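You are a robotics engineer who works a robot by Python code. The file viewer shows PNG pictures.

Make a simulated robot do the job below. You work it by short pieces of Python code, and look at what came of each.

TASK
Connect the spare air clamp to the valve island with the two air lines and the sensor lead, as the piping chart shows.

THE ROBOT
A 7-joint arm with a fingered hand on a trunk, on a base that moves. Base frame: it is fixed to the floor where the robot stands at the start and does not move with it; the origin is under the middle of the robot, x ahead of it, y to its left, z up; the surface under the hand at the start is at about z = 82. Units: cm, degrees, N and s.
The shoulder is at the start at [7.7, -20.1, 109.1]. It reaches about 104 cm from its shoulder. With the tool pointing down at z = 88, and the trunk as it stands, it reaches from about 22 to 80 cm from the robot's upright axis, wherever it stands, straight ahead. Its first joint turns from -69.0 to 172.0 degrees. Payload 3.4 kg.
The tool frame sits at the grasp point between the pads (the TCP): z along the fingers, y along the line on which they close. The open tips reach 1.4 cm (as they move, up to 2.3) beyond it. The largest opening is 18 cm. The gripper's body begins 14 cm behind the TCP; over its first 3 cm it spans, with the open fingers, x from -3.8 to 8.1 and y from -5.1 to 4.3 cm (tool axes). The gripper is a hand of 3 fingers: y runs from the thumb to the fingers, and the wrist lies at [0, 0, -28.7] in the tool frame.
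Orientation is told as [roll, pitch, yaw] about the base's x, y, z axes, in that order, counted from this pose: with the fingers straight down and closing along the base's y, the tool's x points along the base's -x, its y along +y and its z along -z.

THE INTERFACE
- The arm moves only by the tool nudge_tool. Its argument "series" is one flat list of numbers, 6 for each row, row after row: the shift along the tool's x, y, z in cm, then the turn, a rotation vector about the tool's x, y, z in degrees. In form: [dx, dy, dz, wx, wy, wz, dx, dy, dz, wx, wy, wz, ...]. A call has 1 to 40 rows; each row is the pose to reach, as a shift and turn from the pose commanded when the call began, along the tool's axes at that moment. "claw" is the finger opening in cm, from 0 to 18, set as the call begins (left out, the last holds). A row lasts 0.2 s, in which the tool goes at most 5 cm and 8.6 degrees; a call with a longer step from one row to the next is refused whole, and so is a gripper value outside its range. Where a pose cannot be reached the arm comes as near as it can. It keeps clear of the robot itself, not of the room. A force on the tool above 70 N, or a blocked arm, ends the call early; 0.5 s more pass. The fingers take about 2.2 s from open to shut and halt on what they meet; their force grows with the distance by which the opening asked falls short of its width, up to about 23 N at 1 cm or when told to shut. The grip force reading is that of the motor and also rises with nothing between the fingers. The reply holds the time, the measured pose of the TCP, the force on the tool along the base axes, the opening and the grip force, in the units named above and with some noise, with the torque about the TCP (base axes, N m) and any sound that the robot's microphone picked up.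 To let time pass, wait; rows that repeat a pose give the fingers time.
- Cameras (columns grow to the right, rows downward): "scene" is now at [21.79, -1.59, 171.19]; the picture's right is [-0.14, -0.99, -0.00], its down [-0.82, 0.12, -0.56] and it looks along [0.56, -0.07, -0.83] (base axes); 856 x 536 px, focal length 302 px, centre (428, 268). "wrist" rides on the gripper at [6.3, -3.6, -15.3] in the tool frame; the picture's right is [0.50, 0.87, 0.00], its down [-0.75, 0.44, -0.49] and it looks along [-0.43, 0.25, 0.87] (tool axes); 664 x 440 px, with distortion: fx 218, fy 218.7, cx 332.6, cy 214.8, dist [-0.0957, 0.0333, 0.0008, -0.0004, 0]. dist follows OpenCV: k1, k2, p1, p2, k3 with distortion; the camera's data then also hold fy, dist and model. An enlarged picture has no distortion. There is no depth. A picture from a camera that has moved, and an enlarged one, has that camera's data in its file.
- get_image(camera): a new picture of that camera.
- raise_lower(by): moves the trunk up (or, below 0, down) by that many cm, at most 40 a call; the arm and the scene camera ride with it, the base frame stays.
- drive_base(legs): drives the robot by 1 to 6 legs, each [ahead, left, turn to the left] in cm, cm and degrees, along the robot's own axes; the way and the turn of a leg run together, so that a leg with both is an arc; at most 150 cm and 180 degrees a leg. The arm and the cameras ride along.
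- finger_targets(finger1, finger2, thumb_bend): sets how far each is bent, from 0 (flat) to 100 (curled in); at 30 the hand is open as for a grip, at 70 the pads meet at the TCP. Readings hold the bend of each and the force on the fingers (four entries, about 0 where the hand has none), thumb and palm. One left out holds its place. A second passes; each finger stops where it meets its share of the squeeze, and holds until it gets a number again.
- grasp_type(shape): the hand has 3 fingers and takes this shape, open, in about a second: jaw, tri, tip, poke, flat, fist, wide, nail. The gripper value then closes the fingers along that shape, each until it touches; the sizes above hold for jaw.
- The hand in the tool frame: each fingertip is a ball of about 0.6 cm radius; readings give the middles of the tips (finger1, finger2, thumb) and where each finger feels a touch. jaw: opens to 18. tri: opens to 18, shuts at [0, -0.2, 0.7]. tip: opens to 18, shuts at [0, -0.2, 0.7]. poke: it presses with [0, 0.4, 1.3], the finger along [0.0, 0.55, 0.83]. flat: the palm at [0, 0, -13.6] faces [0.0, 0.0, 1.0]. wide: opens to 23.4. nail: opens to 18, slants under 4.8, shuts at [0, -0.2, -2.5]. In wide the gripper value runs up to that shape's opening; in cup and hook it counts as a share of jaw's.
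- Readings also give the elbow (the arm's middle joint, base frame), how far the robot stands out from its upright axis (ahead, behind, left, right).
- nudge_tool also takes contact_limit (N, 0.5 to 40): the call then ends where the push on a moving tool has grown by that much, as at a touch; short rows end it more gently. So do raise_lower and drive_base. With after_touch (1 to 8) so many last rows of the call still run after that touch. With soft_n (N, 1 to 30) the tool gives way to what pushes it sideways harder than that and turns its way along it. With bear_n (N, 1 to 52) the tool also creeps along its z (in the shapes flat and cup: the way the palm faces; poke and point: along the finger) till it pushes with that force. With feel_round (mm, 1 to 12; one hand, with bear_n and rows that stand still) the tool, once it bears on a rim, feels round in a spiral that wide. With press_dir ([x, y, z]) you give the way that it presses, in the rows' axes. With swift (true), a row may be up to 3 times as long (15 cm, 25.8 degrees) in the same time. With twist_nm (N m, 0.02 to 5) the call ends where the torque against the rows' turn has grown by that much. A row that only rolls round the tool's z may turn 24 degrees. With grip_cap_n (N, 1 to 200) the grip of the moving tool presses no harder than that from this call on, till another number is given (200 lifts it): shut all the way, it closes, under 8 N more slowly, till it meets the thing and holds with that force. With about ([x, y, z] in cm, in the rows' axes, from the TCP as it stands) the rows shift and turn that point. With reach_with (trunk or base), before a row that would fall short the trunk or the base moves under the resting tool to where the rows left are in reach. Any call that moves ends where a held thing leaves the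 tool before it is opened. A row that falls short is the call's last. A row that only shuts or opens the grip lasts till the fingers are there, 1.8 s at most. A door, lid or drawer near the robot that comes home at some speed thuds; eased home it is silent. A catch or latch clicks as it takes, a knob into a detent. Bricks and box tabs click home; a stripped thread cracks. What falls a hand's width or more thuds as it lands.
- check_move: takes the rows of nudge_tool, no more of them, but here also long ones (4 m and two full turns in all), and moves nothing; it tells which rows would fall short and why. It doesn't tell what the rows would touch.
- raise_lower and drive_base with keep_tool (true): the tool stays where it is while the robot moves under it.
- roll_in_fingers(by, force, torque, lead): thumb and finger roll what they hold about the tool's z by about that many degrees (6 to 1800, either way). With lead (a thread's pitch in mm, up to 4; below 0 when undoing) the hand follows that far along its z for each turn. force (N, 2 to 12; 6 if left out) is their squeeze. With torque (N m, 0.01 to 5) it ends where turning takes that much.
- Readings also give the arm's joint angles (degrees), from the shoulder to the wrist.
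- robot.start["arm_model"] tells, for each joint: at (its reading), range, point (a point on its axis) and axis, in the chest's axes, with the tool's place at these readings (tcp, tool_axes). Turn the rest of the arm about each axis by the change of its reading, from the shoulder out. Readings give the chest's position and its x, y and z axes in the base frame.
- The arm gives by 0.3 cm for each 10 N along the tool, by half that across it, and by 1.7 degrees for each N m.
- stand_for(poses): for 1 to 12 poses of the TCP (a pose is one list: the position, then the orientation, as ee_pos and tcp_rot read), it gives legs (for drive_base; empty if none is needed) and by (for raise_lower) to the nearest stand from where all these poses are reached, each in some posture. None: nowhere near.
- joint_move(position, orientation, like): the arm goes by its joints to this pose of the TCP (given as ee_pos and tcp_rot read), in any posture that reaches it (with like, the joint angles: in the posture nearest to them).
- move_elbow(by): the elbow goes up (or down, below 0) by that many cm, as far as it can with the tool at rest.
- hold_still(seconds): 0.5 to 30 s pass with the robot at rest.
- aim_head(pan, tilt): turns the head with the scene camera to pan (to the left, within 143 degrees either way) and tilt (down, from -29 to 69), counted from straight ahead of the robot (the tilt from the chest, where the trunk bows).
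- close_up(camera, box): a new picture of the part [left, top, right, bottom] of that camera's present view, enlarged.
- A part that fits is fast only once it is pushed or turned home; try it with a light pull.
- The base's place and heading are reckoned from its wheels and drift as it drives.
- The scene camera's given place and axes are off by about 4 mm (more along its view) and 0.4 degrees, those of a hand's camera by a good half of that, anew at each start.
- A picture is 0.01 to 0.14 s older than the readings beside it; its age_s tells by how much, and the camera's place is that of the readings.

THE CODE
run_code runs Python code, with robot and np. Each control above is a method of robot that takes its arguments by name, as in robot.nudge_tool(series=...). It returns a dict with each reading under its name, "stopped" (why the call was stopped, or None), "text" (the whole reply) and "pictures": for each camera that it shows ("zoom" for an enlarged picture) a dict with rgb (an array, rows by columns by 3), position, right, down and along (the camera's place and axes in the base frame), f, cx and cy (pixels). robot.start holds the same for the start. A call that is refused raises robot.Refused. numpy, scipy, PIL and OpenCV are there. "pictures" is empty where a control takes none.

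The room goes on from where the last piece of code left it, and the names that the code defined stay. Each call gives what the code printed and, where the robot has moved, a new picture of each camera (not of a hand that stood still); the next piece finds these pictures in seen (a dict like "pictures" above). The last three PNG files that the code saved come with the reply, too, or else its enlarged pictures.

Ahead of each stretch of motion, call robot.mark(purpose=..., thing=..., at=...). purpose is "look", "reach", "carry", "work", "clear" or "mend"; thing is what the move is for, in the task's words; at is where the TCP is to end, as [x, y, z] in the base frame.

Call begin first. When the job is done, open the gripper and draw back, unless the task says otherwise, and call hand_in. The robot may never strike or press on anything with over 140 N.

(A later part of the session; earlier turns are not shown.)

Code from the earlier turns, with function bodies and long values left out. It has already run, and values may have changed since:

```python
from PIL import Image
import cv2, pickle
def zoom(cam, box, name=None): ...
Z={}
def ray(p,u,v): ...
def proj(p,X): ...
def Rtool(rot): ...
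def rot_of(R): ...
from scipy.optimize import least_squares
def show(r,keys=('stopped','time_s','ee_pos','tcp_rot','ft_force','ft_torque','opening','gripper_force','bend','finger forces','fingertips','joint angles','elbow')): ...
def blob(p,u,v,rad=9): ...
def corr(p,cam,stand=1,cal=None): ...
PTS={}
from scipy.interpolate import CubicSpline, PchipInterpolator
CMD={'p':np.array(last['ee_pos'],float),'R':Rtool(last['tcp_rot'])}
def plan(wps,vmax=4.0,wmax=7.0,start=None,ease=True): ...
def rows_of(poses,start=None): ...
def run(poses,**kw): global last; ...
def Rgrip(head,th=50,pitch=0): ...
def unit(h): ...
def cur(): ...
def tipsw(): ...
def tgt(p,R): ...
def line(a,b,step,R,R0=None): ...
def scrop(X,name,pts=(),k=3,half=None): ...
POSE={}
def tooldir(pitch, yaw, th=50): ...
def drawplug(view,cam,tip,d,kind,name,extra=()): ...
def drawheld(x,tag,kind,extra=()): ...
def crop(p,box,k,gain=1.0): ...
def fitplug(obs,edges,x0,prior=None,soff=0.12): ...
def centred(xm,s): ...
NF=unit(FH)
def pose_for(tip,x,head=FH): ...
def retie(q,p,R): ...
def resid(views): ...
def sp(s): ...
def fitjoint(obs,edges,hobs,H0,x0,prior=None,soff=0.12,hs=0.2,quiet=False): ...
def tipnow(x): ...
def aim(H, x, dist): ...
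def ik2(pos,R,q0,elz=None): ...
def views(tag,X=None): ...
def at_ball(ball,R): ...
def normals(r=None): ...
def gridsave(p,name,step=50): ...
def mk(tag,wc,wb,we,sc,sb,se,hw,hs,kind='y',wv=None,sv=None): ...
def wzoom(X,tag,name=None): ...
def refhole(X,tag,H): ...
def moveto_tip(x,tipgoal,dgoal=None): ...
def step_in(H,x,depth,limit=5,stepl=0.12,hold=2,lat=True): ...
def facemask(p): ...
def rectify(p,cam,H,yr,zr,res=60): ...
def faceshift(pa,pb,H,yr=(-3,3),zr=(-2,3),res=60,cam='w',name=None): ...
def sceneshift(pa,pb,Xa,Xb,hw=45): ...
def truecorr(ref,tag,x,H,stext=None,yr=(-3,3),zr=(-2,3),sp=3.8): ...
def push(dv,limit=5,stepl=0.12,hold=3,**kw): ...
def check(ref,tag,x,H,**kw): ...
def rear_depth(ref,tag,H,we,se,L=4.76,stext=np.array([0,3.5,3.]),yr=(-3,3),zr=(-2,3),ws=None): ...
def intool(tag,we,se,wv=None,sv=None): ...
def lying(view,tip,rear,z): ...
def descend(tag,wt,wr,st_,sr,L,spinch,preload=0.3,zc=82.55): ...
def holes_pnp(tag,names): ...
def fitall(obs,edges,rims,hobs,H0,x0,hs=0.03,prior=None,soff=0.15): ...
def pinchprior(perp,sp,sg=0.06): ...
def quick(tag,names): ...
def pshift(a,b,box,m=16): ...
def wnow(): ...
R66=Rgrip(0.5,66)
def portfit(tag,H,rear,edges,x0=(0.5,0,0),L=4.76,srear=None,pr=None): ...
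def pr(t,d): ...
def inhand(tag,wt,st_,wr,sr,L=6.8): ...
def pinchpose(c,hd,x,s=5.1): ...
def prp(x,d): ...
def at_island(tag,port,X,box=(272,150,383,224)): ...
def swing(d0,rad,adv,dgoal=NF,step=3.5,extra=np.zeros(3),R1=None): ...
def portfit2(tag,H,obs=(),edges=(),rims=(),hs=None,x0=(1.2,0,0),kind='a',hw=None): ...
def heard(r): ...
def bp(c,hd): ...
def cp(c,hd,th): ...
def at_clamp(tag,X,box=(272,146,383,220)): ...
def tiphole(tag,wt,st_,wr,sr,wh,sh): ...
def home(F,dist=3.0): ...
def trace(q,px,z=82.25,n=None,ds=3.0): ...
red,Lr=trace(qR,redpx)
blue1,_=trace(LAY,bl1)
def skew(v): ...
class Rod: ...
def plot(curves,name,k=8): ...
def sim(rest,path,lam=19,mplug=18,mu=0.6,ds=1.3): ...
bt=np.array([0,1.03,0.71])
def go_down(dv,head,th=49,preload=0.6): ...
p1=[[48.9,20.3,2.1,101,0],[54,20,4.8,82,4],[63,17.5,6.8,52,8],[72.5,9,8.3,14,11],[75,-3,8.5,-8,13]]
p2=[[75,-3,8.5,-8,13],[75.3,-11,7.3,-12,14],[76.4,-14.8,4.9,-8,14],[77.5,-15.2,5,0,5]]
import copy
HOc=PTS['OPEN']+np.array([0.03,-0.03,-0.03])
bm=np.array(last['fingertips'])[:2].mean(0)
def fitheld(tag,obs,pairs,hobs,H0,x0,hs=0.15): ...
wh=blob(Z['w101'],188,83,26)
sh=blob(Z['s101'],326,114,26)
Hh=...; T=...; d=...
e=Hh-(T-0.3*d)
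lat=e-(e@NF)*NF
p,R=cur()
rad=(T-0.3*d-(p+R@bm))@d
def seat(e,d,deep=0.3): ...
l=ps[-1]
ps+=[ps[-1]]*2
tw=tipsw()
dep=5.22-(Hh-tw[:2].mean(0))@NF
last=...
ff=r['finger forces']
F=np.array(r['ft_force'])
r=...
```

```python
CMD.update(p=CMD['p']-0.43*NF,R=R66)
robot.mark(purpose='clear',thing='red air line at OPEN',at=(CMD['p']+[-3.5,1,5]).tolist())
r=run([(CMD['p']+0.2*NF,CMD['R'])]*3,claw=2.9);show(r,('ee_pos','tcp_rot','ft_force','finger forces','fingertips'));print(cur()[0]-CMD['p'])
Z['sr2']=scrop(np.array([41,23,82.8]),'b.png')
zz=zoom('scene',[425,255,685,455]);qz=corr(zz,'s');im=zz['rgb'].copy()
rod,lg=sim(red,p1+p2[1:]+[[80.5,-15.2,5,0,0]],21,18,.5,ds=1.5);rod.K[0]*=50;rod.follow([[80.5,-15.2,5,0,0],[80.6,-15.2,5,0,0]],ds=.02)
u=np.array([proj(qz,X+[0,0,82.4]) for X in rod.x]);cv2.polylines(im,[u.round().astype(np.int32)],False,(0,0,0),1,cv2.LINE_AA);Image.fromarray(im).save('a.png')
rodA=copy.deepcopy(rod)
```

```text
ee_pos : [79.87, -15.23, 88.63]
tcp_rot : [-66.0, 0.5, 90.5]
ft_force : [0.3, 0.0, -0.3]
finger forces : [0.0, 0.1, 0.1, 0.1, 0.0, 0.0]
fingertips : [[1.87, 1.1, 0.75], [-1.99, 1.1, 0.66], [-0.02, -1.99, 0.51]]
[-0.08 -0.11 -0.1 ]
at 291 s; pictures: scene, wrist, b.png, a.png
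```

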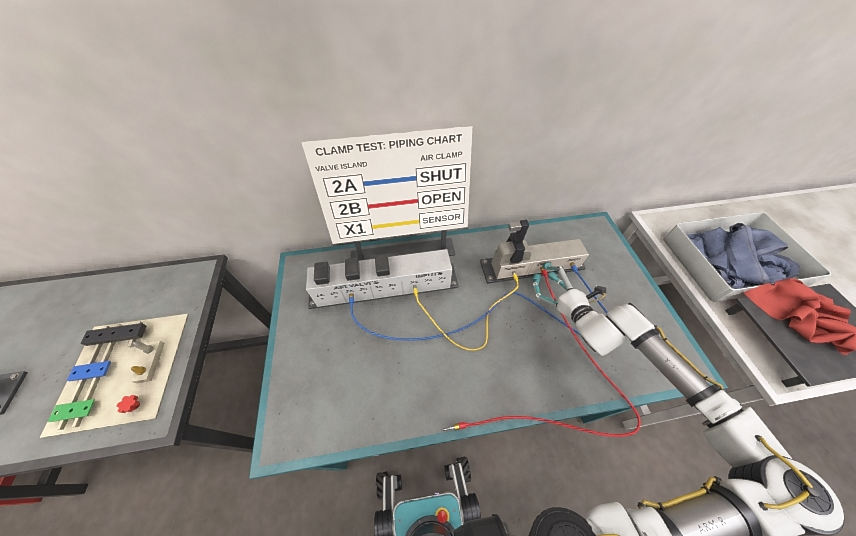

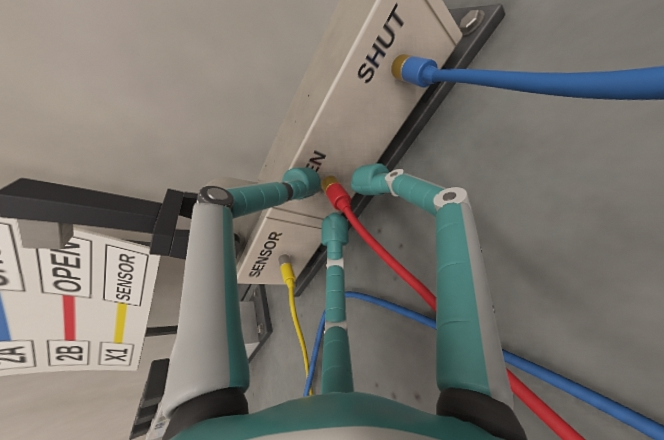

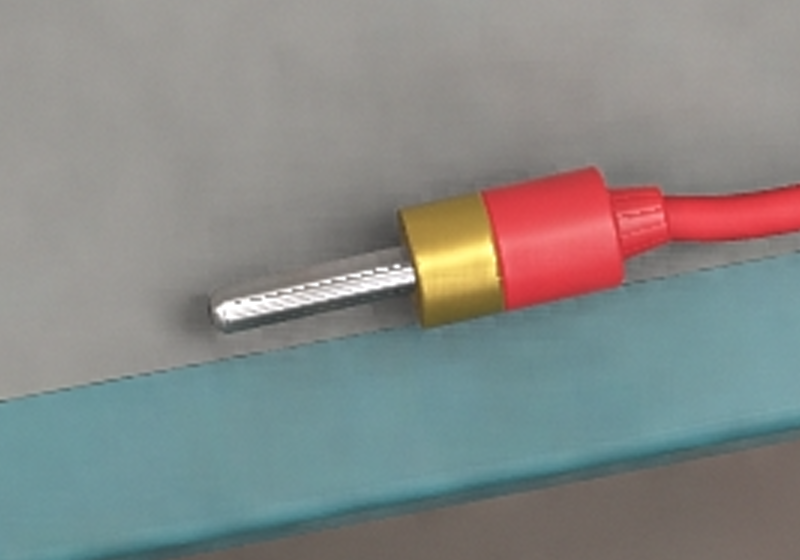

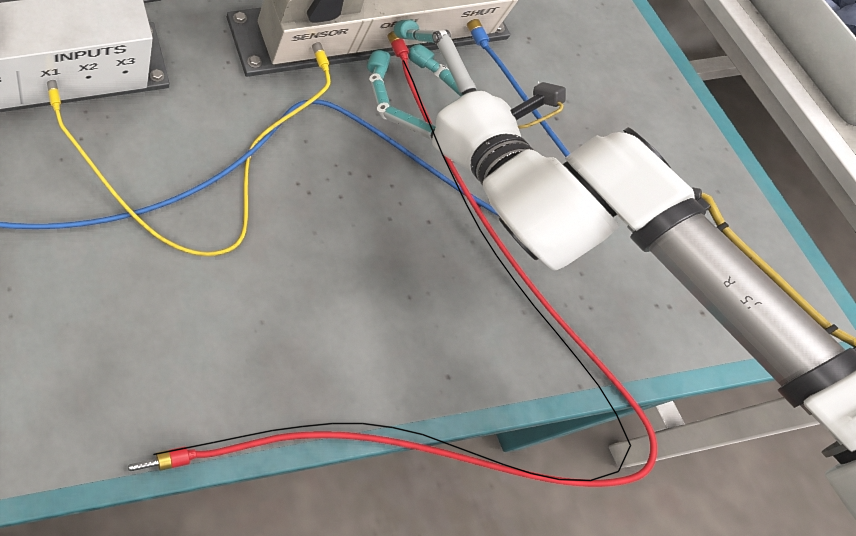

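```python
rod=copy.deepcopy(rodA);e=rod.x[-1]
path=np.array([[e[0],e[1],0],[42.5,23,3],[50,28,7],[61,37,7.5],[72,41.5,6],[78.6,42,4.5]]);L=np.r_[0,np.cumsum(np.linalg.norm(np.diff(path,axis=0),axis=1))];sp=PchipInterpolator(L,path);cs=[]
for i,t in enumerate(np.linspace(0,L[-1],45)[1:]):
    rod.fix=[(rod.n-1,sp(t))];X=rod.step(*rod.base,it=18);dd=X[-1]-X[-2];dd/=np.linalg.norm(dd)
    if i%4==3: print(sp(t).round(1),'heading %.0f pitch %.0f'%(np.degrees(np.arctan2(dd[1],dd[0])),np.degrees(np.arcsin(dd[2]))),'force/w',(400*(sp(t)-X[-1])).round(0));cs.append((X.copy(),(170,170,170)))
plot(cs+[(rod.x,(255,0,0)),(blue1[:22],(0,0,255))],'a.png',k=6)
T,E,head=lying('sr2',(210,313),(666,218),82.8)
```

```text
[42.9 23.1  3.7] heading 86 pitch 12 force/w [-2.  9. 28.]
[46.  25.   5.8] heading 77 pitch 18 force/w [ 6. 27. 35.]
[49.7 27.8  7. ] heading 68 pitch 21 force/w [11. 27. 37.]
[52.9 30.4  7.2] heading 60 pitch 21 force/w [17. 28. 39.]
[56.  33.2  7.4] heading 51 pitch 22 force/w [26. 31. 41.]
[59.3 35.9  7.5] heading 42 pitch 21 force/w [39. 34. 45.]
[62.8 38.   7.4] heading 40 pitch 20 force/w [55. 47. 51.]
[66.6 39.9  7. ] heading 57 pitch 23 force/w [13. 22. 39.]
[70.5 41.2  6.3] heading 55 pitch 21 force/w [16. 25. 39.]
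[74.5 41.8  5.5] heading 51 pitch 19 force/w [18. 25. 38.]
[78.6 42.   4.5] heading 47 pitch 17 force/w [21. 24. 36.]
tip [41.01 25.83 82.8 ] rear [41.19 19.05 82.8 ] len 6.78 heading 91.6
at 291 s; pictures: a.png
```

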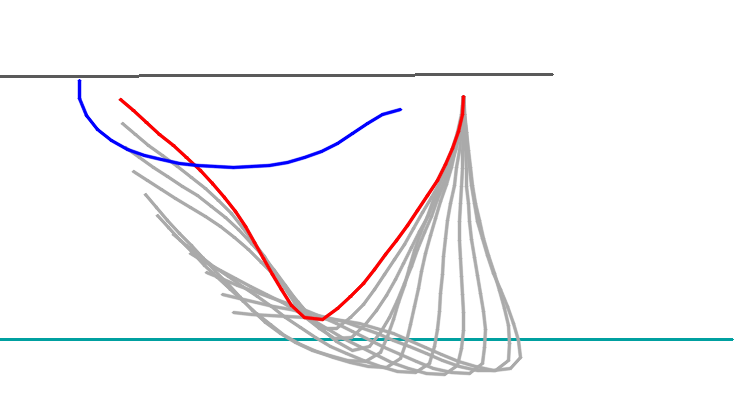

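```python
CMD['p']=CMD['p']+np.array([-0.04,-0.08,-0.06])
g=(T+E)/2+unit(head)*(3.4-5.25);g[2]=82.7
Rg=Rgrip(head,49);b=g+np.array([0,0,2.6])-0.6*unit(head);p0=CMD['p'].copy()
wps=[(p0+np.array([-0.7,0,2.0]),CMD['R']),(p0+np.array([-3.8,1.0,5.5]),Rgrip(5,61)),(np.array([58,3,96.0]),Rgrip(52,52)),(b+[2.0,-2.0,3.5]-Rgrip(head-7,49)@bt,Rgrip(head-7,49)),(b-Rg@bt,Rg)]
ps=plan(wps,vmax=4.0,wmax=7.5);txt=robot.check_move(series=rows_of(ps))['text'];print(len(ps),txt)
if txt.startswith('every'):
    robot.mark(purpose='reach',thing='red air line, second plug',at=(g-Rg@bt).tolist())
    r=run(ps,claw=2.9);show(r,('stopped','ee_pos','tcp_rot','fingertips','joint angles','elbow'));print(cur()[0]-CMD['p'])
    views('106',g+1.6*unit(head))
```

```text
17 every row is in reach
fingertips at the last pose, as now bent (base frame): [[43.1, 20.0, 84.9], [39.3, 19.9, 84.8], [41.1, 21.9, 87.2]]
stopped : None
ee_pos : [41.13, 20.2, 86.19]
tcp_rot : [-48.9, 0.1, -178.3]
fingertips : [[1.77, 1.04, 0.76], [-1.81, 1.06, 0.7], [-0.04, -2.09, 0.76]]
joint angles : [88.0, 98.2, -96.4, 138.2, -55.6, 51.5, -73.1]
elbow : [15.56, -25.2, 110.1]
[-0.03  0.07 -0.35]
at 295 s; pictures: scene, wrist, a.png, b.png
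```

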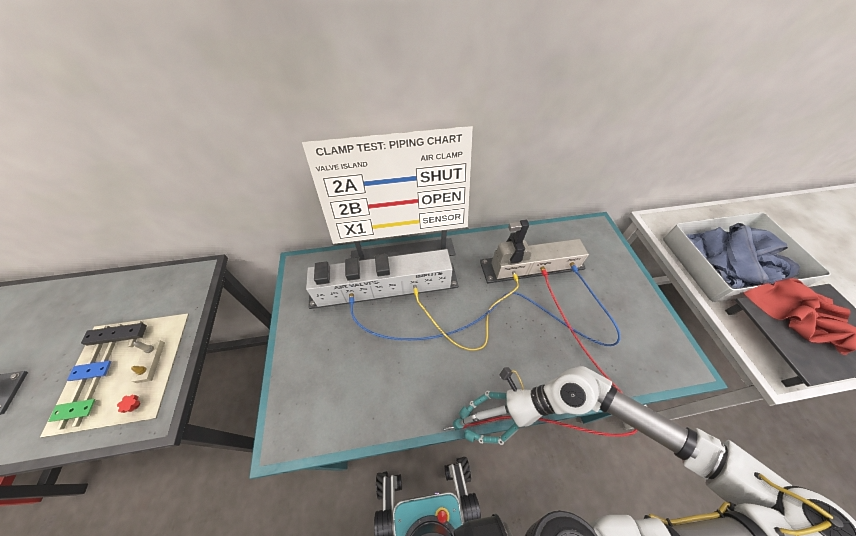

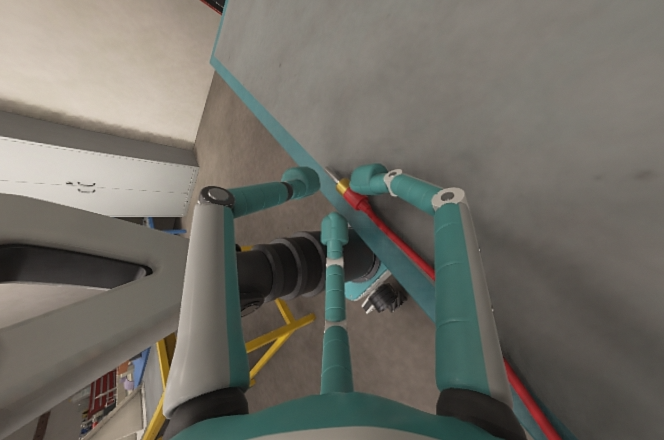

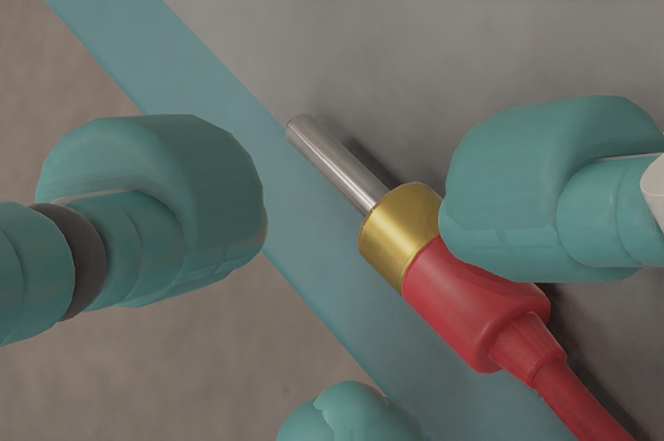

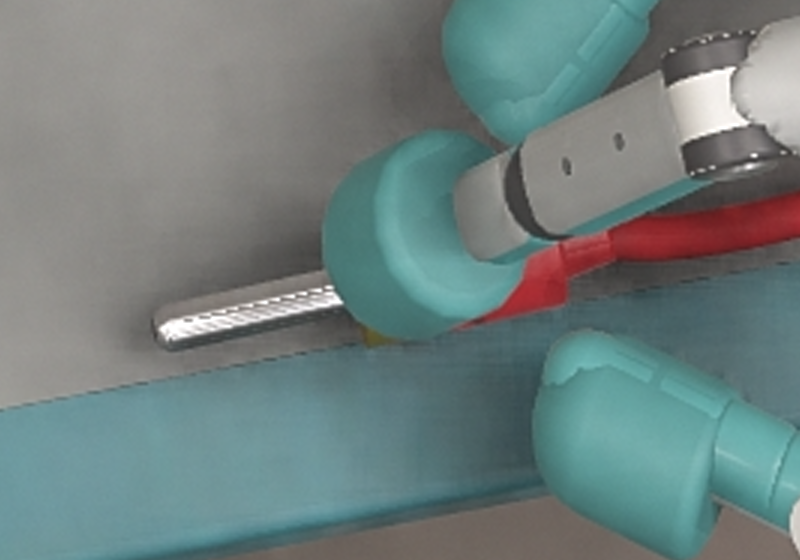

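```python
dv,head=descend('106',(295,123),(548,373),(156,330),(610,245),6.8,5.3,zc=82.8)
dv[2]-=0.05
if abs(head-91.6)<4 and np.linalg.norm(dv[:2])<1.2:
    r=go_down(dv,head,49,0.6);ff=r['finger forces']
    if not r['stopped'] and min(ff[:2])>3.6 and max(ff[:2])<7.5 and abs(ff[0]-ff[1])<2:
        r=robot.finger_targets(finger1=74,finger2=74,thumb_bend=57);last=r
        show(r,('ft_force','bend','finger forces','fingertips'));normals();print(tipsw())
    views('107',cur()[0]+cur()[1]@bt+1.6*unit(head))
```

```text
tri [41.04 25.8  82.76] [0.0, 0.0] wrist on z [41.05 25.76 82.8 ]
tri [41.15 19.07 82.61] [0.04, 0.04] wrist on z [41.26 19.01 82.8 ]
heading 90.940531749604 len 6.73053366179046 goal [41.13 20.54 82.7 ] shift [-0.01  0.48 -2.25]
None [-0.25, -0.67, 9.29] [0.3, -0.3, 11.6] [6.0, 5.8, 0.0, 0.0, 0.0, 0.0] [[1.76, 0.68, 0.73], [-1.74, 0.74, 0.66], [-0.04, -2.09, 0.76]]
 offset (world) [-0.14  0.3  -0.69]
 offset (world) [ 0.23  0.35 -0.6 ]
[[42.86 20.72 82.68]
 [39.36 20.56 82.67]
 [41.02 22.52 84.75]]
ft_force : [-0.5, 0.6, 1.7]
bend : [68.0, 68.0, 56.0]
finger forces : [8.6, 7.6, 0.0, 0.0, 0.0, 0.0]
fingertips : [[1.21, 0.35, 0.51], [-1.09, 0.37, 0.62], [0.01, -3.71, 0.7]]
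 offset (world) [-0.36  0.07 -0.08]
 offset (world) [0.42 0.06 0.06]
[[42.32 20.74 82.71]
 [40.02 20.76 82.61]
 [41.05 23.53 85.64]]
at 299 s; pictures: scene, wrist, a.png, b.png
```

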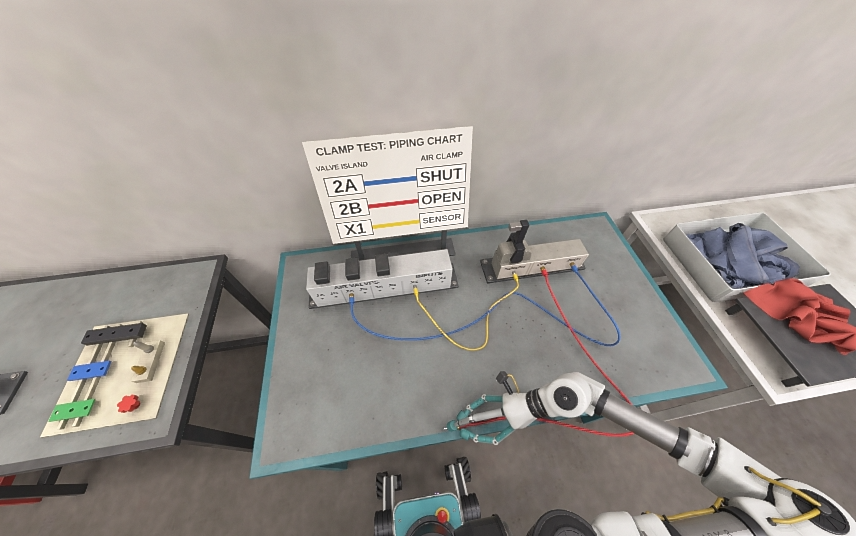

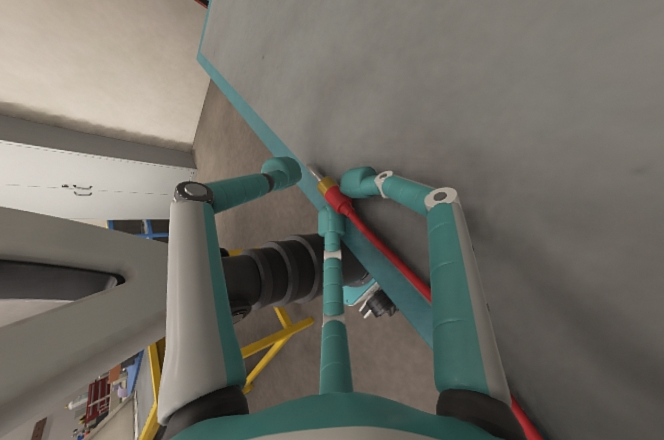

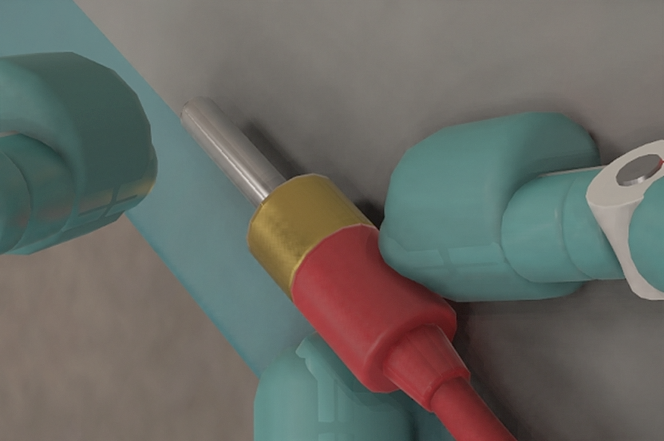

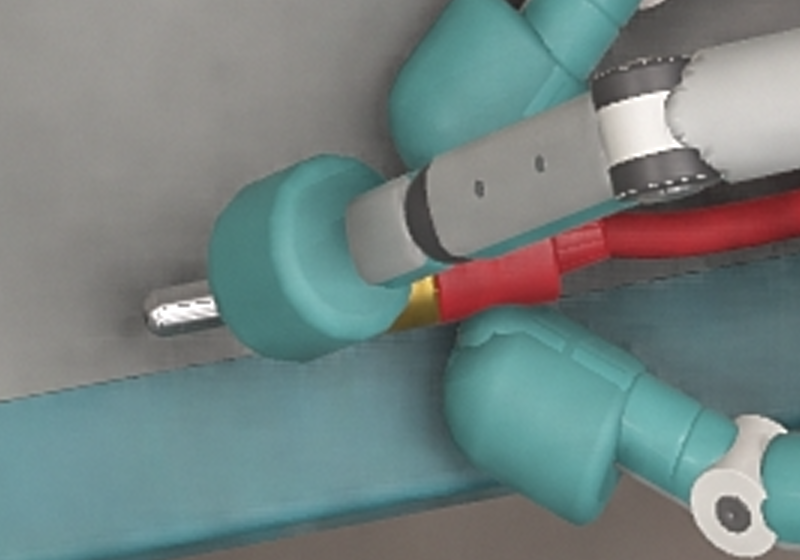

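```python
bm=np.array([0.0,0.5,0.55]);CMD['p']=CMD['p']+np.array([0,0.05,-0.2])
W=[cp([41.9,21.3,85.3],88,51),cp([49,26,89.5],68,57),cp([60,35,90.5],46,61),cp([70,39.8,89.3],34,63),cp([76.4,41.1,86.5],25,63)]
ps=plan(W,vmax=2.6,wmax=6.5);txt=robot.check_move(series=rows_of(ps+plan([cp([78.3,43.65,87.7],0.5,66)],start=ps[-1])))['text'];print(len(ps),txt)
def at_island(tag,port,X,box=(266,148,383,226)):
    POSE[tag]=cur();Z['s'+tag]=scrop(X,'b.png')
    names=['3A','3B','X2']
    H=holes_pnp(tag,names)+PTS[port]-PTS[names[0]];print('hole',H)
    Z['w'+tag]=retie(zoom('wrist',list(box)),*POSE[tag]);Z['w'+tag]['rgb']=(255*(Z['w'+tag]['rgb']/255.)**0.75).astype(np.uint8)
    Image.fromarray(Z['w'+tag]['rgb']).save('a.png')
    return H
if txt.startswith('every'):
    robot.mark(purpose='carry',thing='red air line to 2B',at=W[-1][0].tolist())
    r=run(ps);show(r,('stopped','time_s','ee_pos','ft_force','ft_torque','finger forces','fingertips','joint angles'));normals();print(cur()[0]-CMD['p'])
    H=at_island('108','2B',PTS['2B']-3.3*unit(25))
```

```text
20 every row is in reach
fingertips at the last pose, as now bent (base frame): [[78.3, 42.4, 87.6], [78.4, 44.7, 87.6], [80.1, 43.7, 91.3]]
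stopped : stopped in row 13: the arm was blocked; the commanded pose is now the measured one
time_s : 303.7
ee_pos : [59.11, 34.03, 90.65]
ft_force : [-0.6, -0.5, -0.1]
ft_torque : [0.0, 0.0, 0.0]
finger forces : [6.7, 6.6, 0.1, 0.0, 0.1, 0.0]
fingertips : [[1.21, 0.58, 0.66], [-0.98, 0.46, 0.67], [0.01, -3.71, 0.7]]
joint angles : [37.3, 44.9, -23.2, 143.5, -125.5, 69.3, 15.5]
 offset (world) [-0.44  0.12  0.04]
 offset (world) [ 0.08 -0.24  0.07]
[0. 0. 0.]
3A [331. 143.] [320.7 131.7]
Traceback (most recent call last):
  File "code183", line 14, in <module>
    H=at_island('108','2B',PTS['2B']-3.3*unit(25))
  File "code183", line 7, in at_island
    H=holes_pnp(tag,names)+PTS[port]-PTS[names[0]];print('hole',H)
      ~~~~~~~~~^^^^^^^^^^^
  File "code83", line 8, in holes_pnp
    z=wzoom(PTS[n],tag);q=corr(z,'w');u0=proj(q,PTS[n]);u=blob(z,*u0,36);out[n]=(z,u);print(n,np.round(u0),np.round(u,1))
                                                          ~~~~^^^^^^^^^^
  File "code12", line 7, in blob
    bg=np.percentile(sub,75);lo=sub.min()
IndexError: index -1 is out of bounds for axis 0 with size 0
at 304 s; pictures: scene, wrist, b.png
```

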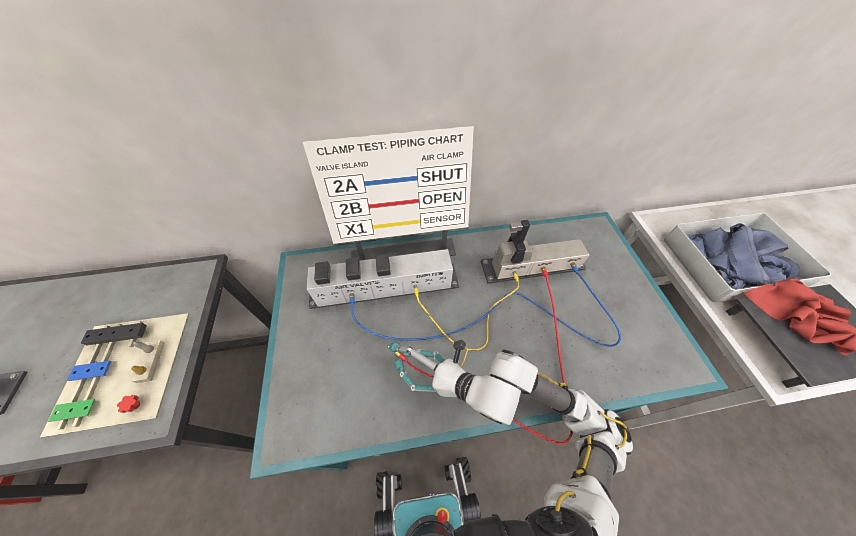

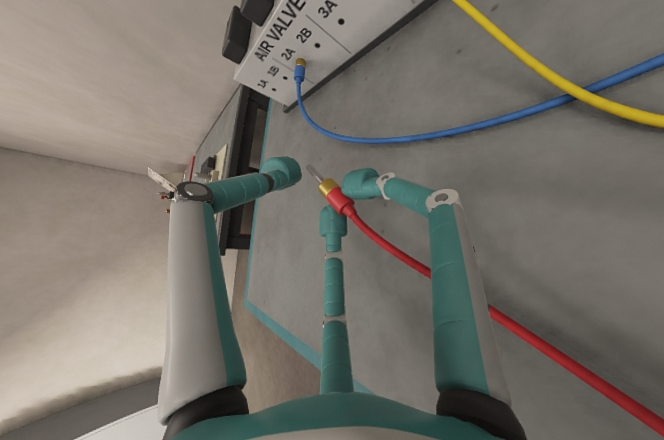

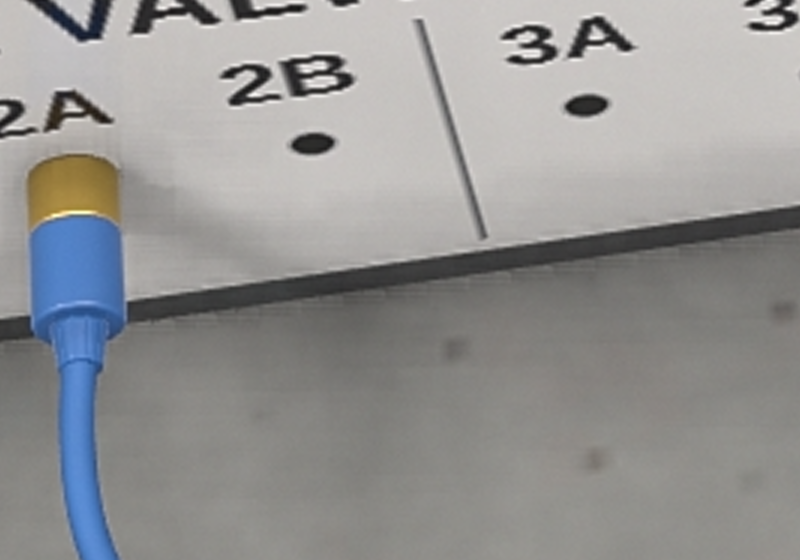

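```python
print(last['text'])
zoom('scene',[500,340,720,478],'a.png')
```

```text
time_s: 303.7
ee_pos: [59.11, 34.03, 90.65]
tcp_rot: [-60.6, 0.2, 138.2]
ft_force: [-0.6, -0.5, -0.1]
ft_torque: [0.0, 0.0, 0.0]
opening: 3.02
gripper_force: 6.5
shape: fingers
bend: [67.0, 68.0, 56.0]
finger forces: [6.7, 6.6, 0.1, 0.0, 0.1, 0.0]
fingertips: [[1.21, 0.58, 0.66], [-0.98, 0.46, 0.67], [0.01, -3.71, 0.7]]
touch: [[0.8, 0.64, 0.46], [-0.76, 0.46, 0.53], -]
joint angles: [37.3, 44.9, -23.2, 143.5, -125.5, 69.3, 15.5]
elbow: [33.45, -12.96, 86.03]
joints allow a turn about the tool's z of: [180.0, -210.0]
the forearm leant on something, up to 26 N
trunk travel left (down, up): [-20.5, 33.7]
robot x, y, heading: [10.93, 33.36, -0.3]
stands out: [50.9, 27.3, 26.4, 54.8]
chest position: [16.64, 32.97, 109.92]
chest axes: [[0.9825, -0.0049, -0.186], [0.0058, 1.0, 0.0043], [0.186, -0.0053, 0.9825]]
head pan, tilt: [-7.9, 55.6]
stops so far: 1
stopped in row 13: the arm was blocked; the commanded pose is now the measured one
at 304 s; pictures: a.png
```

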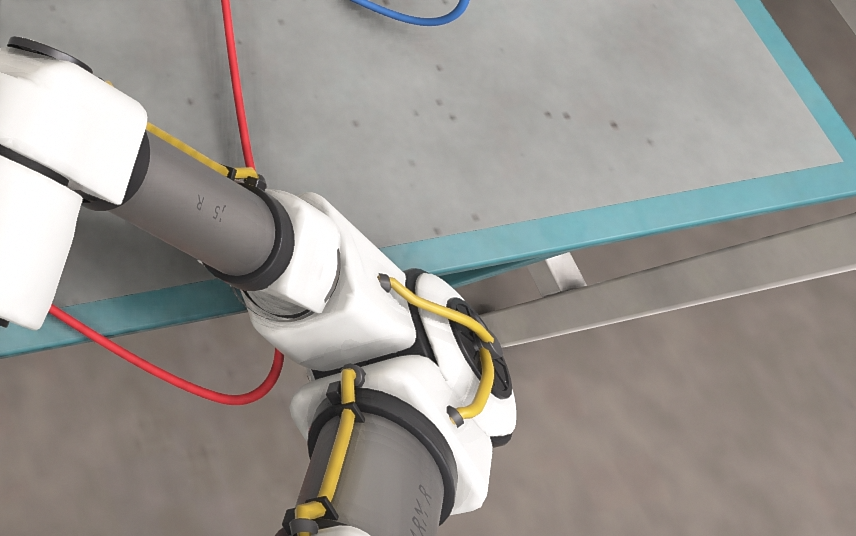

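```python
robot.mark(purpose='mend',thing='elbow clear of the table',at=cur()[0].tolist())
r=robot.move_elbow(by=20);last=r;print(r['text'])
```

```text
time_s: 304.5
ee_pos: [59.07, 34.2, 90.5]
tcp_rot: [-60.6, 0.2, 138.2]
ft_force: [-0.9, 1.2, -0.2]
ft_torque: [-0.02, 0.03, 0.01]
opening: 3.02
gripper_force: 7.0
shape: fingers
bend: [67.0, 68.0, 56.0]
finger forces: [6.8, 6.5, 0.0, 0.0, 0.1, 0.0]
fingertips: [[1.21, 0.58, 0.66], [-0.98, 0.46, 0.67], [0.01, -3.71, 0.7]]
touch: [[0.84, 0.62, 0.47], [-0.83, 0.49, 0.59], -]
joint angles: [38.3, 45.8, -24.4, 143.7, -125.7, 68.5, 16.7]
elbow: [33.72, -13.58, 86.22]
out of reach, approached as far as the arm can: row 1
the forearm leant on something, up to 18 N
trunk travel left (down, up): [-20.5, 33.8]
robot x, y, heading: [10.92, 33.35, -0.4]
stands out: [50.8, 27.3, 26.4, 55.2]
chest position: [16.65, 32.96, 109.87]
chest axes: [[0.9824, -0.0053, -0.1868], [0.0062, 1.0, 0.0043], [0.1868, -0.0053, 0.9824]]
head pan, tilt: [-7.9, 55.6]
stops so far: 2
stopped: the arm was blocked (forearm on something outside); the commanded pose is now the measured one
at 305 s; pictures: scene, wrist
```

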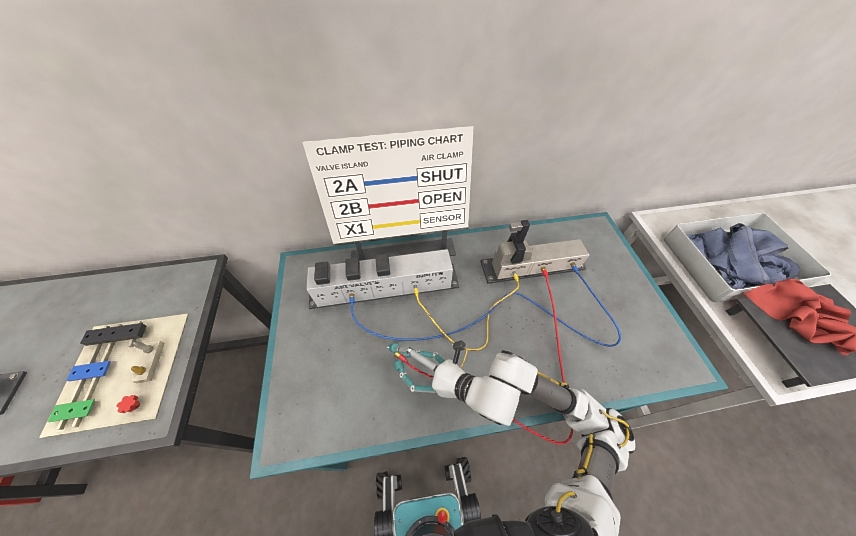

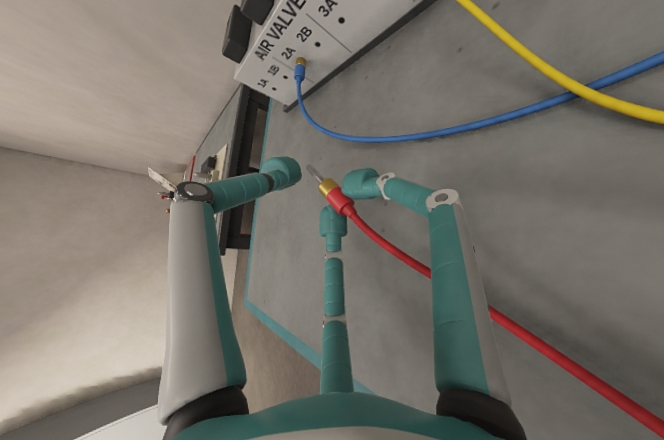

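```python
robot.mark(purpose='mend',thing='forearm clear of the table',at=(cur()[0]+[0,0,7]).tolist())
r=robot.raise_lower(by=7);last=r;print(r['text'])
```

```text
time_s: 306.0
ee_pos: [58.98, 34.13, 97.49]
tcp_rot: [-60.4, 0.0, 138.3]
ft_force: [0.2, 0.3, -0.6]
ft_torque: [0.01, 0.01, 0.0]
opening: 3.02
gripper_force: 6.4
shape: fingers
bend: [67.0, 68.0, 56.0]
finger forces: [6.7, 6.6, 0.0, 0.0, 0.1, 0.0]
fingertips: [[1.21, 0.58, 0.66], [-0.98, 0.46, 0.67], [0.01, -3.71, 0.7]]
touch: [[0.76, 0.6, 0.57], [-0.74, 0.43, 0.48], -]
joint angles: [32.4, 42.6, -22.6, 139.1, -124.5, 69.1, 11.4]
elbow: [31.48, -11.67, 91.97]
the forearm leant on something, up to 12 N
trunk travel left (down, up): [-27.5, 26.8]
robot x, y, heading: [10.91, 33.36, -0.4]
stands out: [50.8, 27.3, 26.4, 53.7]
chest position: [14.11, 32.97, 116.84]
chest axes: [[0.9951, -0.0058, -0.0989], [0.0063, 1.0, 0.0041], [0.0989, -0.0047, 0.9951]]
head pan, tilt: [-7.9, 55.6]
stops so far: 2
at 306 s; pictures: scene, wrist
```

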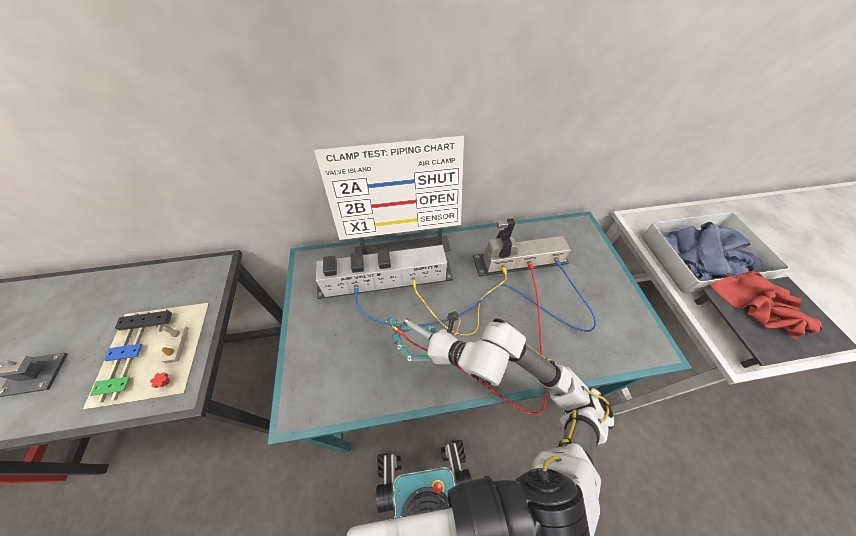

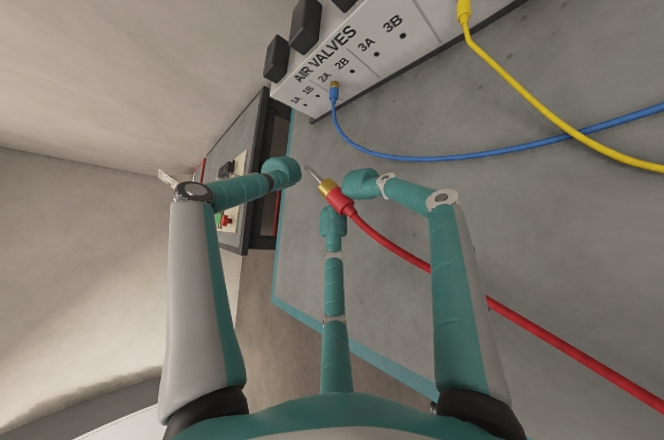

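```python
r=robot.move_elbow(by=20);last=r;print(r['text']);normals()
```

```text
time_s: 308.2
ee_pos: [59.0, 34.05, 97.52]
tcp_rot: [-60.5, 0.0, 138.3]
ft_force: [-0.3, 0.2, -0.7]
ft_torque: [0.02, -0.01, -0.03]
opening: 3.02
gripper_force: 6.6
shape: fingers
bend: [67.0, 68.0, 56.0]
finger forces: [6.5, 6.5, 0.0, 0.0, 0.0, 0.1]
fingertips: [[1.21, 0.58, 0.66], [-0.98, 0.46, 0.67], [0.01, -3.71, 0.7]]
touch: [[0.87, 0.63, 0.51], [-0.8, 0.49, 0.47], -]
joint angles: [80.8, 62.0, -75.6, 139.8, -129.2, 44.8, 41.6]
elbow: [35.72, -19.56, 111.99]
trunk travel left (down, up): [-27.5, 26.8]
robot x, y, heading: [10.92, 33.36, -0.4]
stands out: [50.8, 27.3, 26.4, 60.4]
chest position: [14.12, 32.84, 116.82]
chest axes: [[0.9951, -0.0059, -0.0991], [0.0063, 1.0, 0.0046], [0.099, -0.0052, 0.9951]]
head pan, tilt: [-7.9, 55.6]
stops so far: 2
 offset (world) [-0.36  0.11  0.03]
 offset (world) [ 0.01 -0.26  0.07]
at 308 s; pictures: scene, wrist
```

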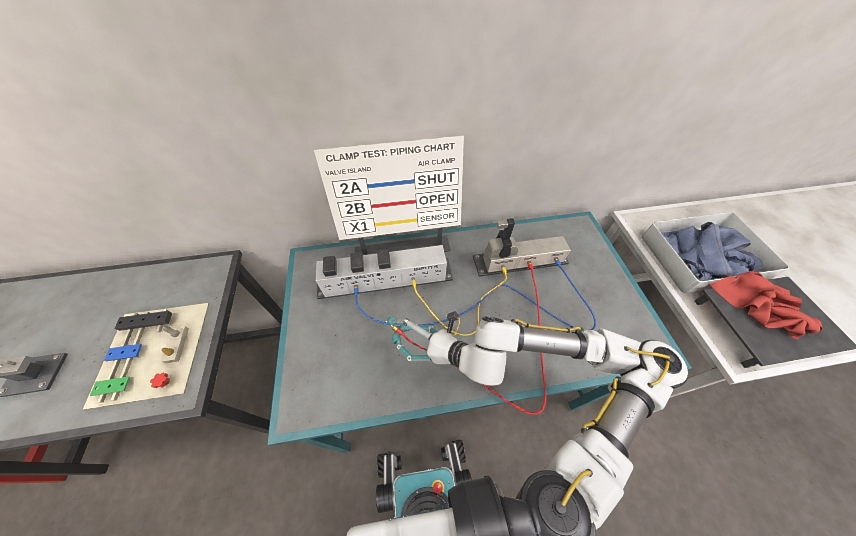

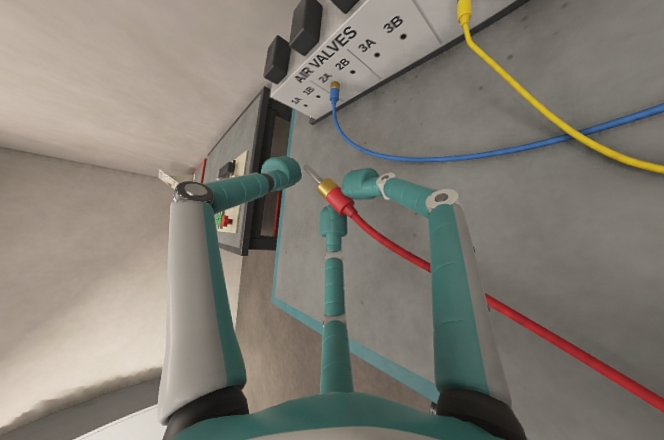

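```python
CMD.update(p=np.array([59.0,34.09,97.5]),R=Rtool([-60.5,0.0,138.3]))
W=[cp([66,38,94.5],39,60),cp([72.5,40.3,90.0],31,62)];Wl=cp([76.4,41.1,86.5],25,63)
ps=plan(W,vmax=2.6,wmax=6.5);p2_=plan([Wl],vmax=1.8,start=ps[-1]);txt=robot.check_move(series=rows_of(ps+p2_+plan([cp([78.3,43.65,87.7],0.5,66),cp([80.8,43.65,87.9],0.5,66)],start=p2_[-1])))['text'];print(len(ps),txt)
if txt.startswith('every'):
    robot.mark(purpose='carry',thing='red air line to 2B',at=Wl[0].tolist())
    r=run(ps);show(r,('stopped','ee_pos','ft_force','finger forces','fingertips','joint angles','elbow'));normals()
    if not r['stopped'] and r['elbow'][2]>100:
        r=run(p2_,contact_limit=4);show(r,('stopped','time_s','ee_pos','ft_force','ft_torque','finger forces','fingertips','joint angles','elbow'));normals();print(cur()[0]-CMD['p'])
        H=at_island('108','2B',PTS['2B']-3.3*unit(25))
```

```text
9 every row is in reach
fingertips at the last pose, as now bent (base frame): [[80.7, 42.4, 87.9], [80.9, 44.7, 87.9], [82.7, 43.6, 91.7]]
stopped : None
ee_pos : [72.45, 40.13, 90.68]
ft_force : [0.3, 0.2, 0.0]
finger forces : [6.6, 6.4, 0.0, 0.0, 0.1, 0.0]
fingertips : [[1.21, 0.58, 0.66], [-0.98, 0.46, 0.67], [0.01, -3.71, 0.7]]
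joint angles : [72.5, 38.1, -75.8, 122.5, -156.1, 60.8, 59.2]
elbow : [45.48, -8.4, 104.76]
 offset (world) [-0.26  0.28  0.14]
 offset (world) [ 0.06 -0.17  0.06]
stopped : None
time_s : 313.2
ee_pos : [76.14, 40.92, 87.23]
ft_force : [-0.5, 0.2, -0.2]
ft_torque : [-0.03, 0.0, 0.01]
finger forces : [6.4, 6.4, 0.0, 0.0, 0.1, 0.0]
fingertips : [[1.21, 0.58, 0.66], [-0.98, 0.46, 0.67], [0.01, -3.71, 0.7]]
joint angles : [90.8, 29.7, -100.8, 115.5, -163.9, 60.5, 85.9]
elbow : [50.09, -3.31, 113.28]
 offset (world) [-0.33  0.31  0.06]
 offset (world) [ 0.02 -0.29 -0.  ]
[-0.02 -0.07  0.03]
3A [331. 226.] [316.3 224.2]
3B [325. 228.] [309.8 222.6]
Traceback (most recent call last):
  File "code188", line 9, in <module>
    H=at_island('108','2B',PTS['2B']-3.3*unit(25))
  File "code183", line 7, in at_island
    H=holes_pnp(tag,names)+PTS[port]-PTS[names[0]];print('hole',H)
      ~~~~~~~~~^^^^^^^^^^^
  File "code83", line 8, in holes_pnp
    z=wzoom(PTS[n],tag);q=corr(z,'w');u0=proj(q,PTS[n]);u=blob(z,*u0,36);out[n]=(z,u);print(n,np.round(u0),np.round(u,1))
                                                          ~~~~^^^^^^^^^^
  File "code12", line 7, in blob
    bg=np.percentile(sub,75);lo=sub.min()
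IndexError: index -1 is out of bounds for axis 0 with size 0
at 313 s; pictures: scene, wrist, b.png
```

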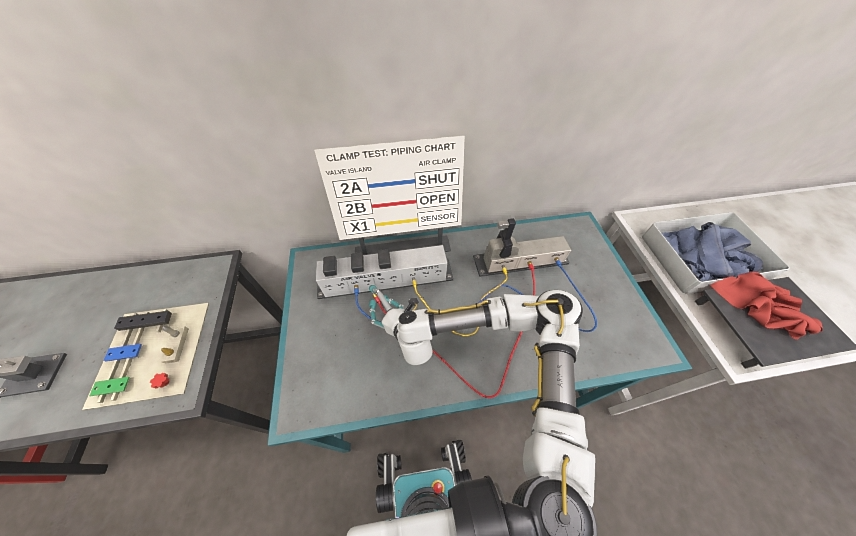

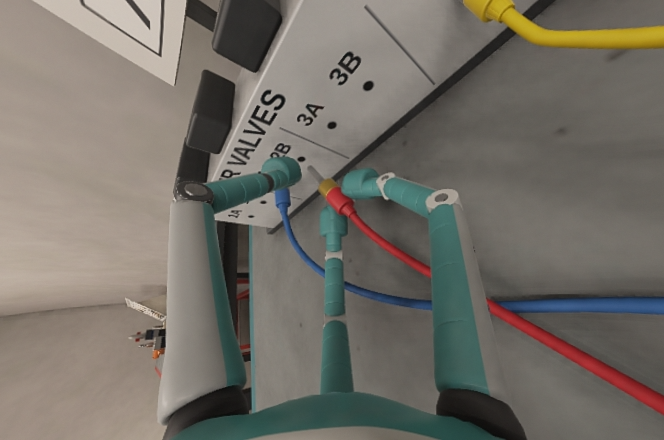

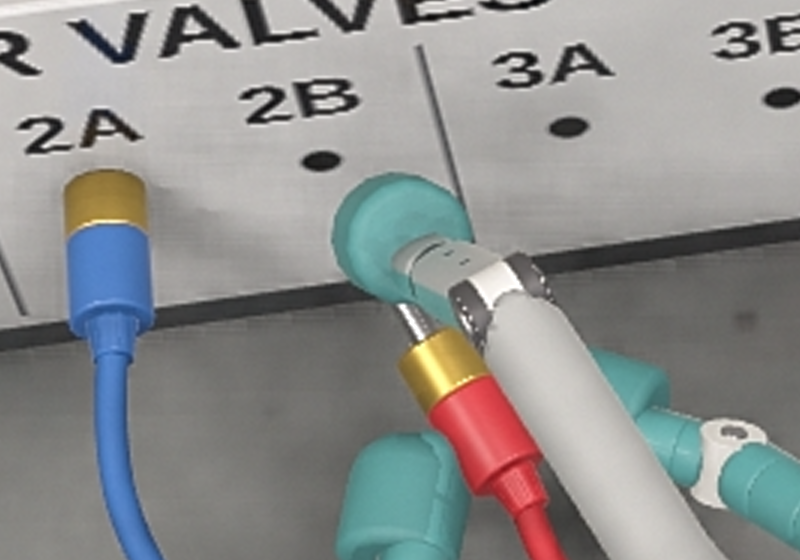

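```python
def at_island(tag,port,X,box=(266,148,383,226),names=('3A','3B','2B')):
    POSE[tag]=cur();Z['s'+tag]=scrop(X,'b.png')
    H=holes_pnp(tag,list(names))+PTS[port]-PTS[names[0]];print('hole',H)
    Z['w'+tag]=retie(zoom('wrist',list(box)),*POSE[tag]);Z['w'+tag]['rgb']=(255*(Z['w'+tag]['rgb']/255.)**0.75).astype(np.uint8)
    Image.fromarray(Z['w'+tag]['rgb']).save('a.png')
    return H
H=at_island('108','2B',PTS['2B']-3.3*unit(25))
```

```text
3A [331. 226.] [316.3 224.2]
3B [325. 228.] [309.8 222.6]
2B [336. 226.] [322.2 225.6]
offset [-0.05  0.06  0.25 -0.08 -0.    0.05] res [-0.  -0.5  0.2  0.4 -0.1  0.1 -0.4 -0.   0.3 -0.2  0.2  0.8] sd [0.04 0.02 0.03 0.14 0.2  0.17]
hole [82.13 43.74 87.95]
at 313 s; pictures: b.png, a.png
```

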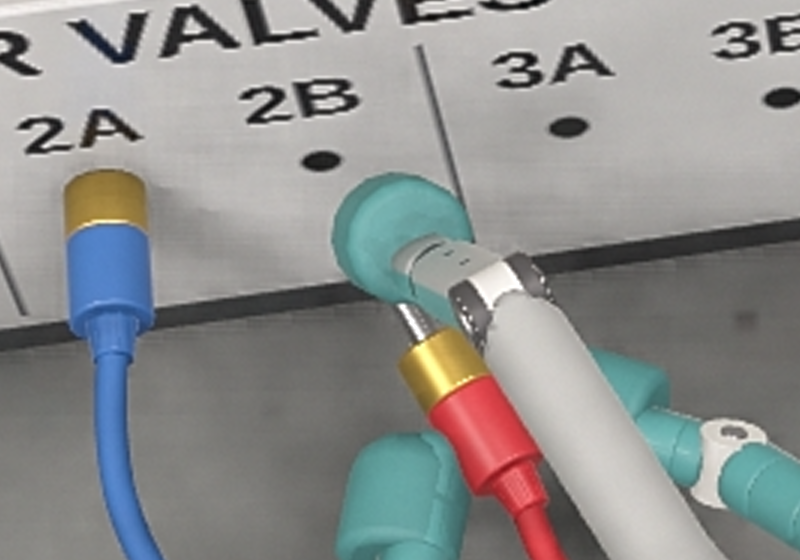

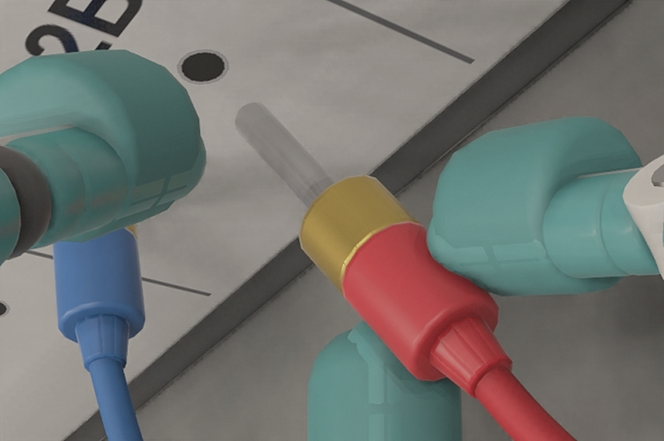

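```python
bm=np.array(last['fingertips'])[:2].mean(0)
wh=blob(Z['w108'],203,66,26);sh=blob(Z['s108'],321,160,26)
T,d,Hh,xx=fitheld('108',[('w',0.08,246,113,.03),('s',6.8,524,503,.08),('w',6.8,492,380,.04)],
  [('w',(376,179),(303,248)),('w',(490,300),(415,375)),('w',(290,136),(266,164)),('s',(400,366),(461,331)),('s',(425,412),(488,374)),('s',(470,492),(539,452))],[('w',*wh),('s',*sh)],H,np.r_[bm+5.25*tooldir(0,0),0,0],hs=0.04)
e=Hh-(T-0.3*d);lat=e-(e@NF)*NF;p,R=cur();rad=(T-0.3*d-(p+R@bm))@d;print(e,lat,'rad',rad)
q0=np.array(last['joint angles'],float)
for nm,(c,hd,th) in {'now':([76.4,41.1,86.5],25,63),'seat':([78.0,41.4,86.5],25,63),'mid':([77.9,42.6,87.2],13,64),'end':([78.3,43.65,87.7],.5,66),'end64':([78.3,43.65,87.7],.5,64),'regrip':([77.8,43.65,87.4],.5,66),'home':([80.8,43.65,87.9],.5,66)}.items():
    print(nm,[(ez,ik2(*cp(c,hd,th),q0,ez)[0][[1,3,4,5]].round().tolist()) for ez in (105,110,115,120)])
```

```text
x [-0.07 -2.76  4.54  0.37 -0.14 82.11 43.72 87.95  0.1   0.09] 
res [-0.3  0.4  0.7  1.8 -0.7 -0.9 -0.7  0.4  0.7  0.   0.4 -0.3  0.2  0.1 -0.2 -0.3 -1.6  0.   0.   0.5  0.4 -0.5 -0.4  0. ] 
hole-tip [1.19 0.51 0.34] sd [0.04 0.04 0.04] heading 24.7 pitch 13.1 s 5.07 perp [-0.2  0.   0. ]
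[1.46 0.64 0.41] [-0.01  0.62  0.41] rad 4.774347302148574
now [(105, [33.0, 115.0, -165.0, 61.0]), (110, [32.0, 115.0, -164.0, 60.0]), (115, [29.0, 115.0, -164.0, 59.0]), (120, [24.0, 115.0, -165.0, 58.0])]
seat [(105, [32.0, 112.0, -164.0, 59.0]), (110, [31.0, 112.0, -164.0, 58.0]), (115, [28.0, 112.0, -164.0, 57.0]), (120, [24.0, 112.0, -164.0, 56.0])]
mid [(105, [23.0, 111.0, -169.0, 77.0]), (110, [22.0, 111.0, -166.0, 76.0]), (115, [19.0, 110.0, -163.0, 74.0]), (120, [14.0, 109.0, -159.0, 72.0])]
end [(105, [13.0, 105.0, -173.0, 92.0]), (110, [11.0, 104.0, -167.0, 91.0]), (115, [8.0, 103.0, -160.0, 88.0]), (120, [4.0, 102.0, -154.0, 85.0])]
end64 [(105, [13.0, 105.0, -171.0, 92.0]), (110, [12.0, 104.0, -165.0, 90.0]), (115, [9.0, 102.0, -158.0, 87.0]), (120, [5.0, 101.0, -152.0, 84.0])]
regrip [(105, [13.0, 106.0, -173.0, 92.0]), (110, [11.0, 105.0, -167.0, 91.0]), (115, [8.0, 103.0, -160.0, 89.0]), (120, [3.0, 102.0, -154.0, 85.0])]
home [(105, [13.0, 102.0, -173.0, 88.0]), (110, [11.0, 100.0, -167.0, 87.0]), (115, [8.0, 99.0, -160.0, 85.0]), (120, [4.0, 98.0, -154.0, 81.0])]
at 313 s; pictures: none, as the robot has not moved
```

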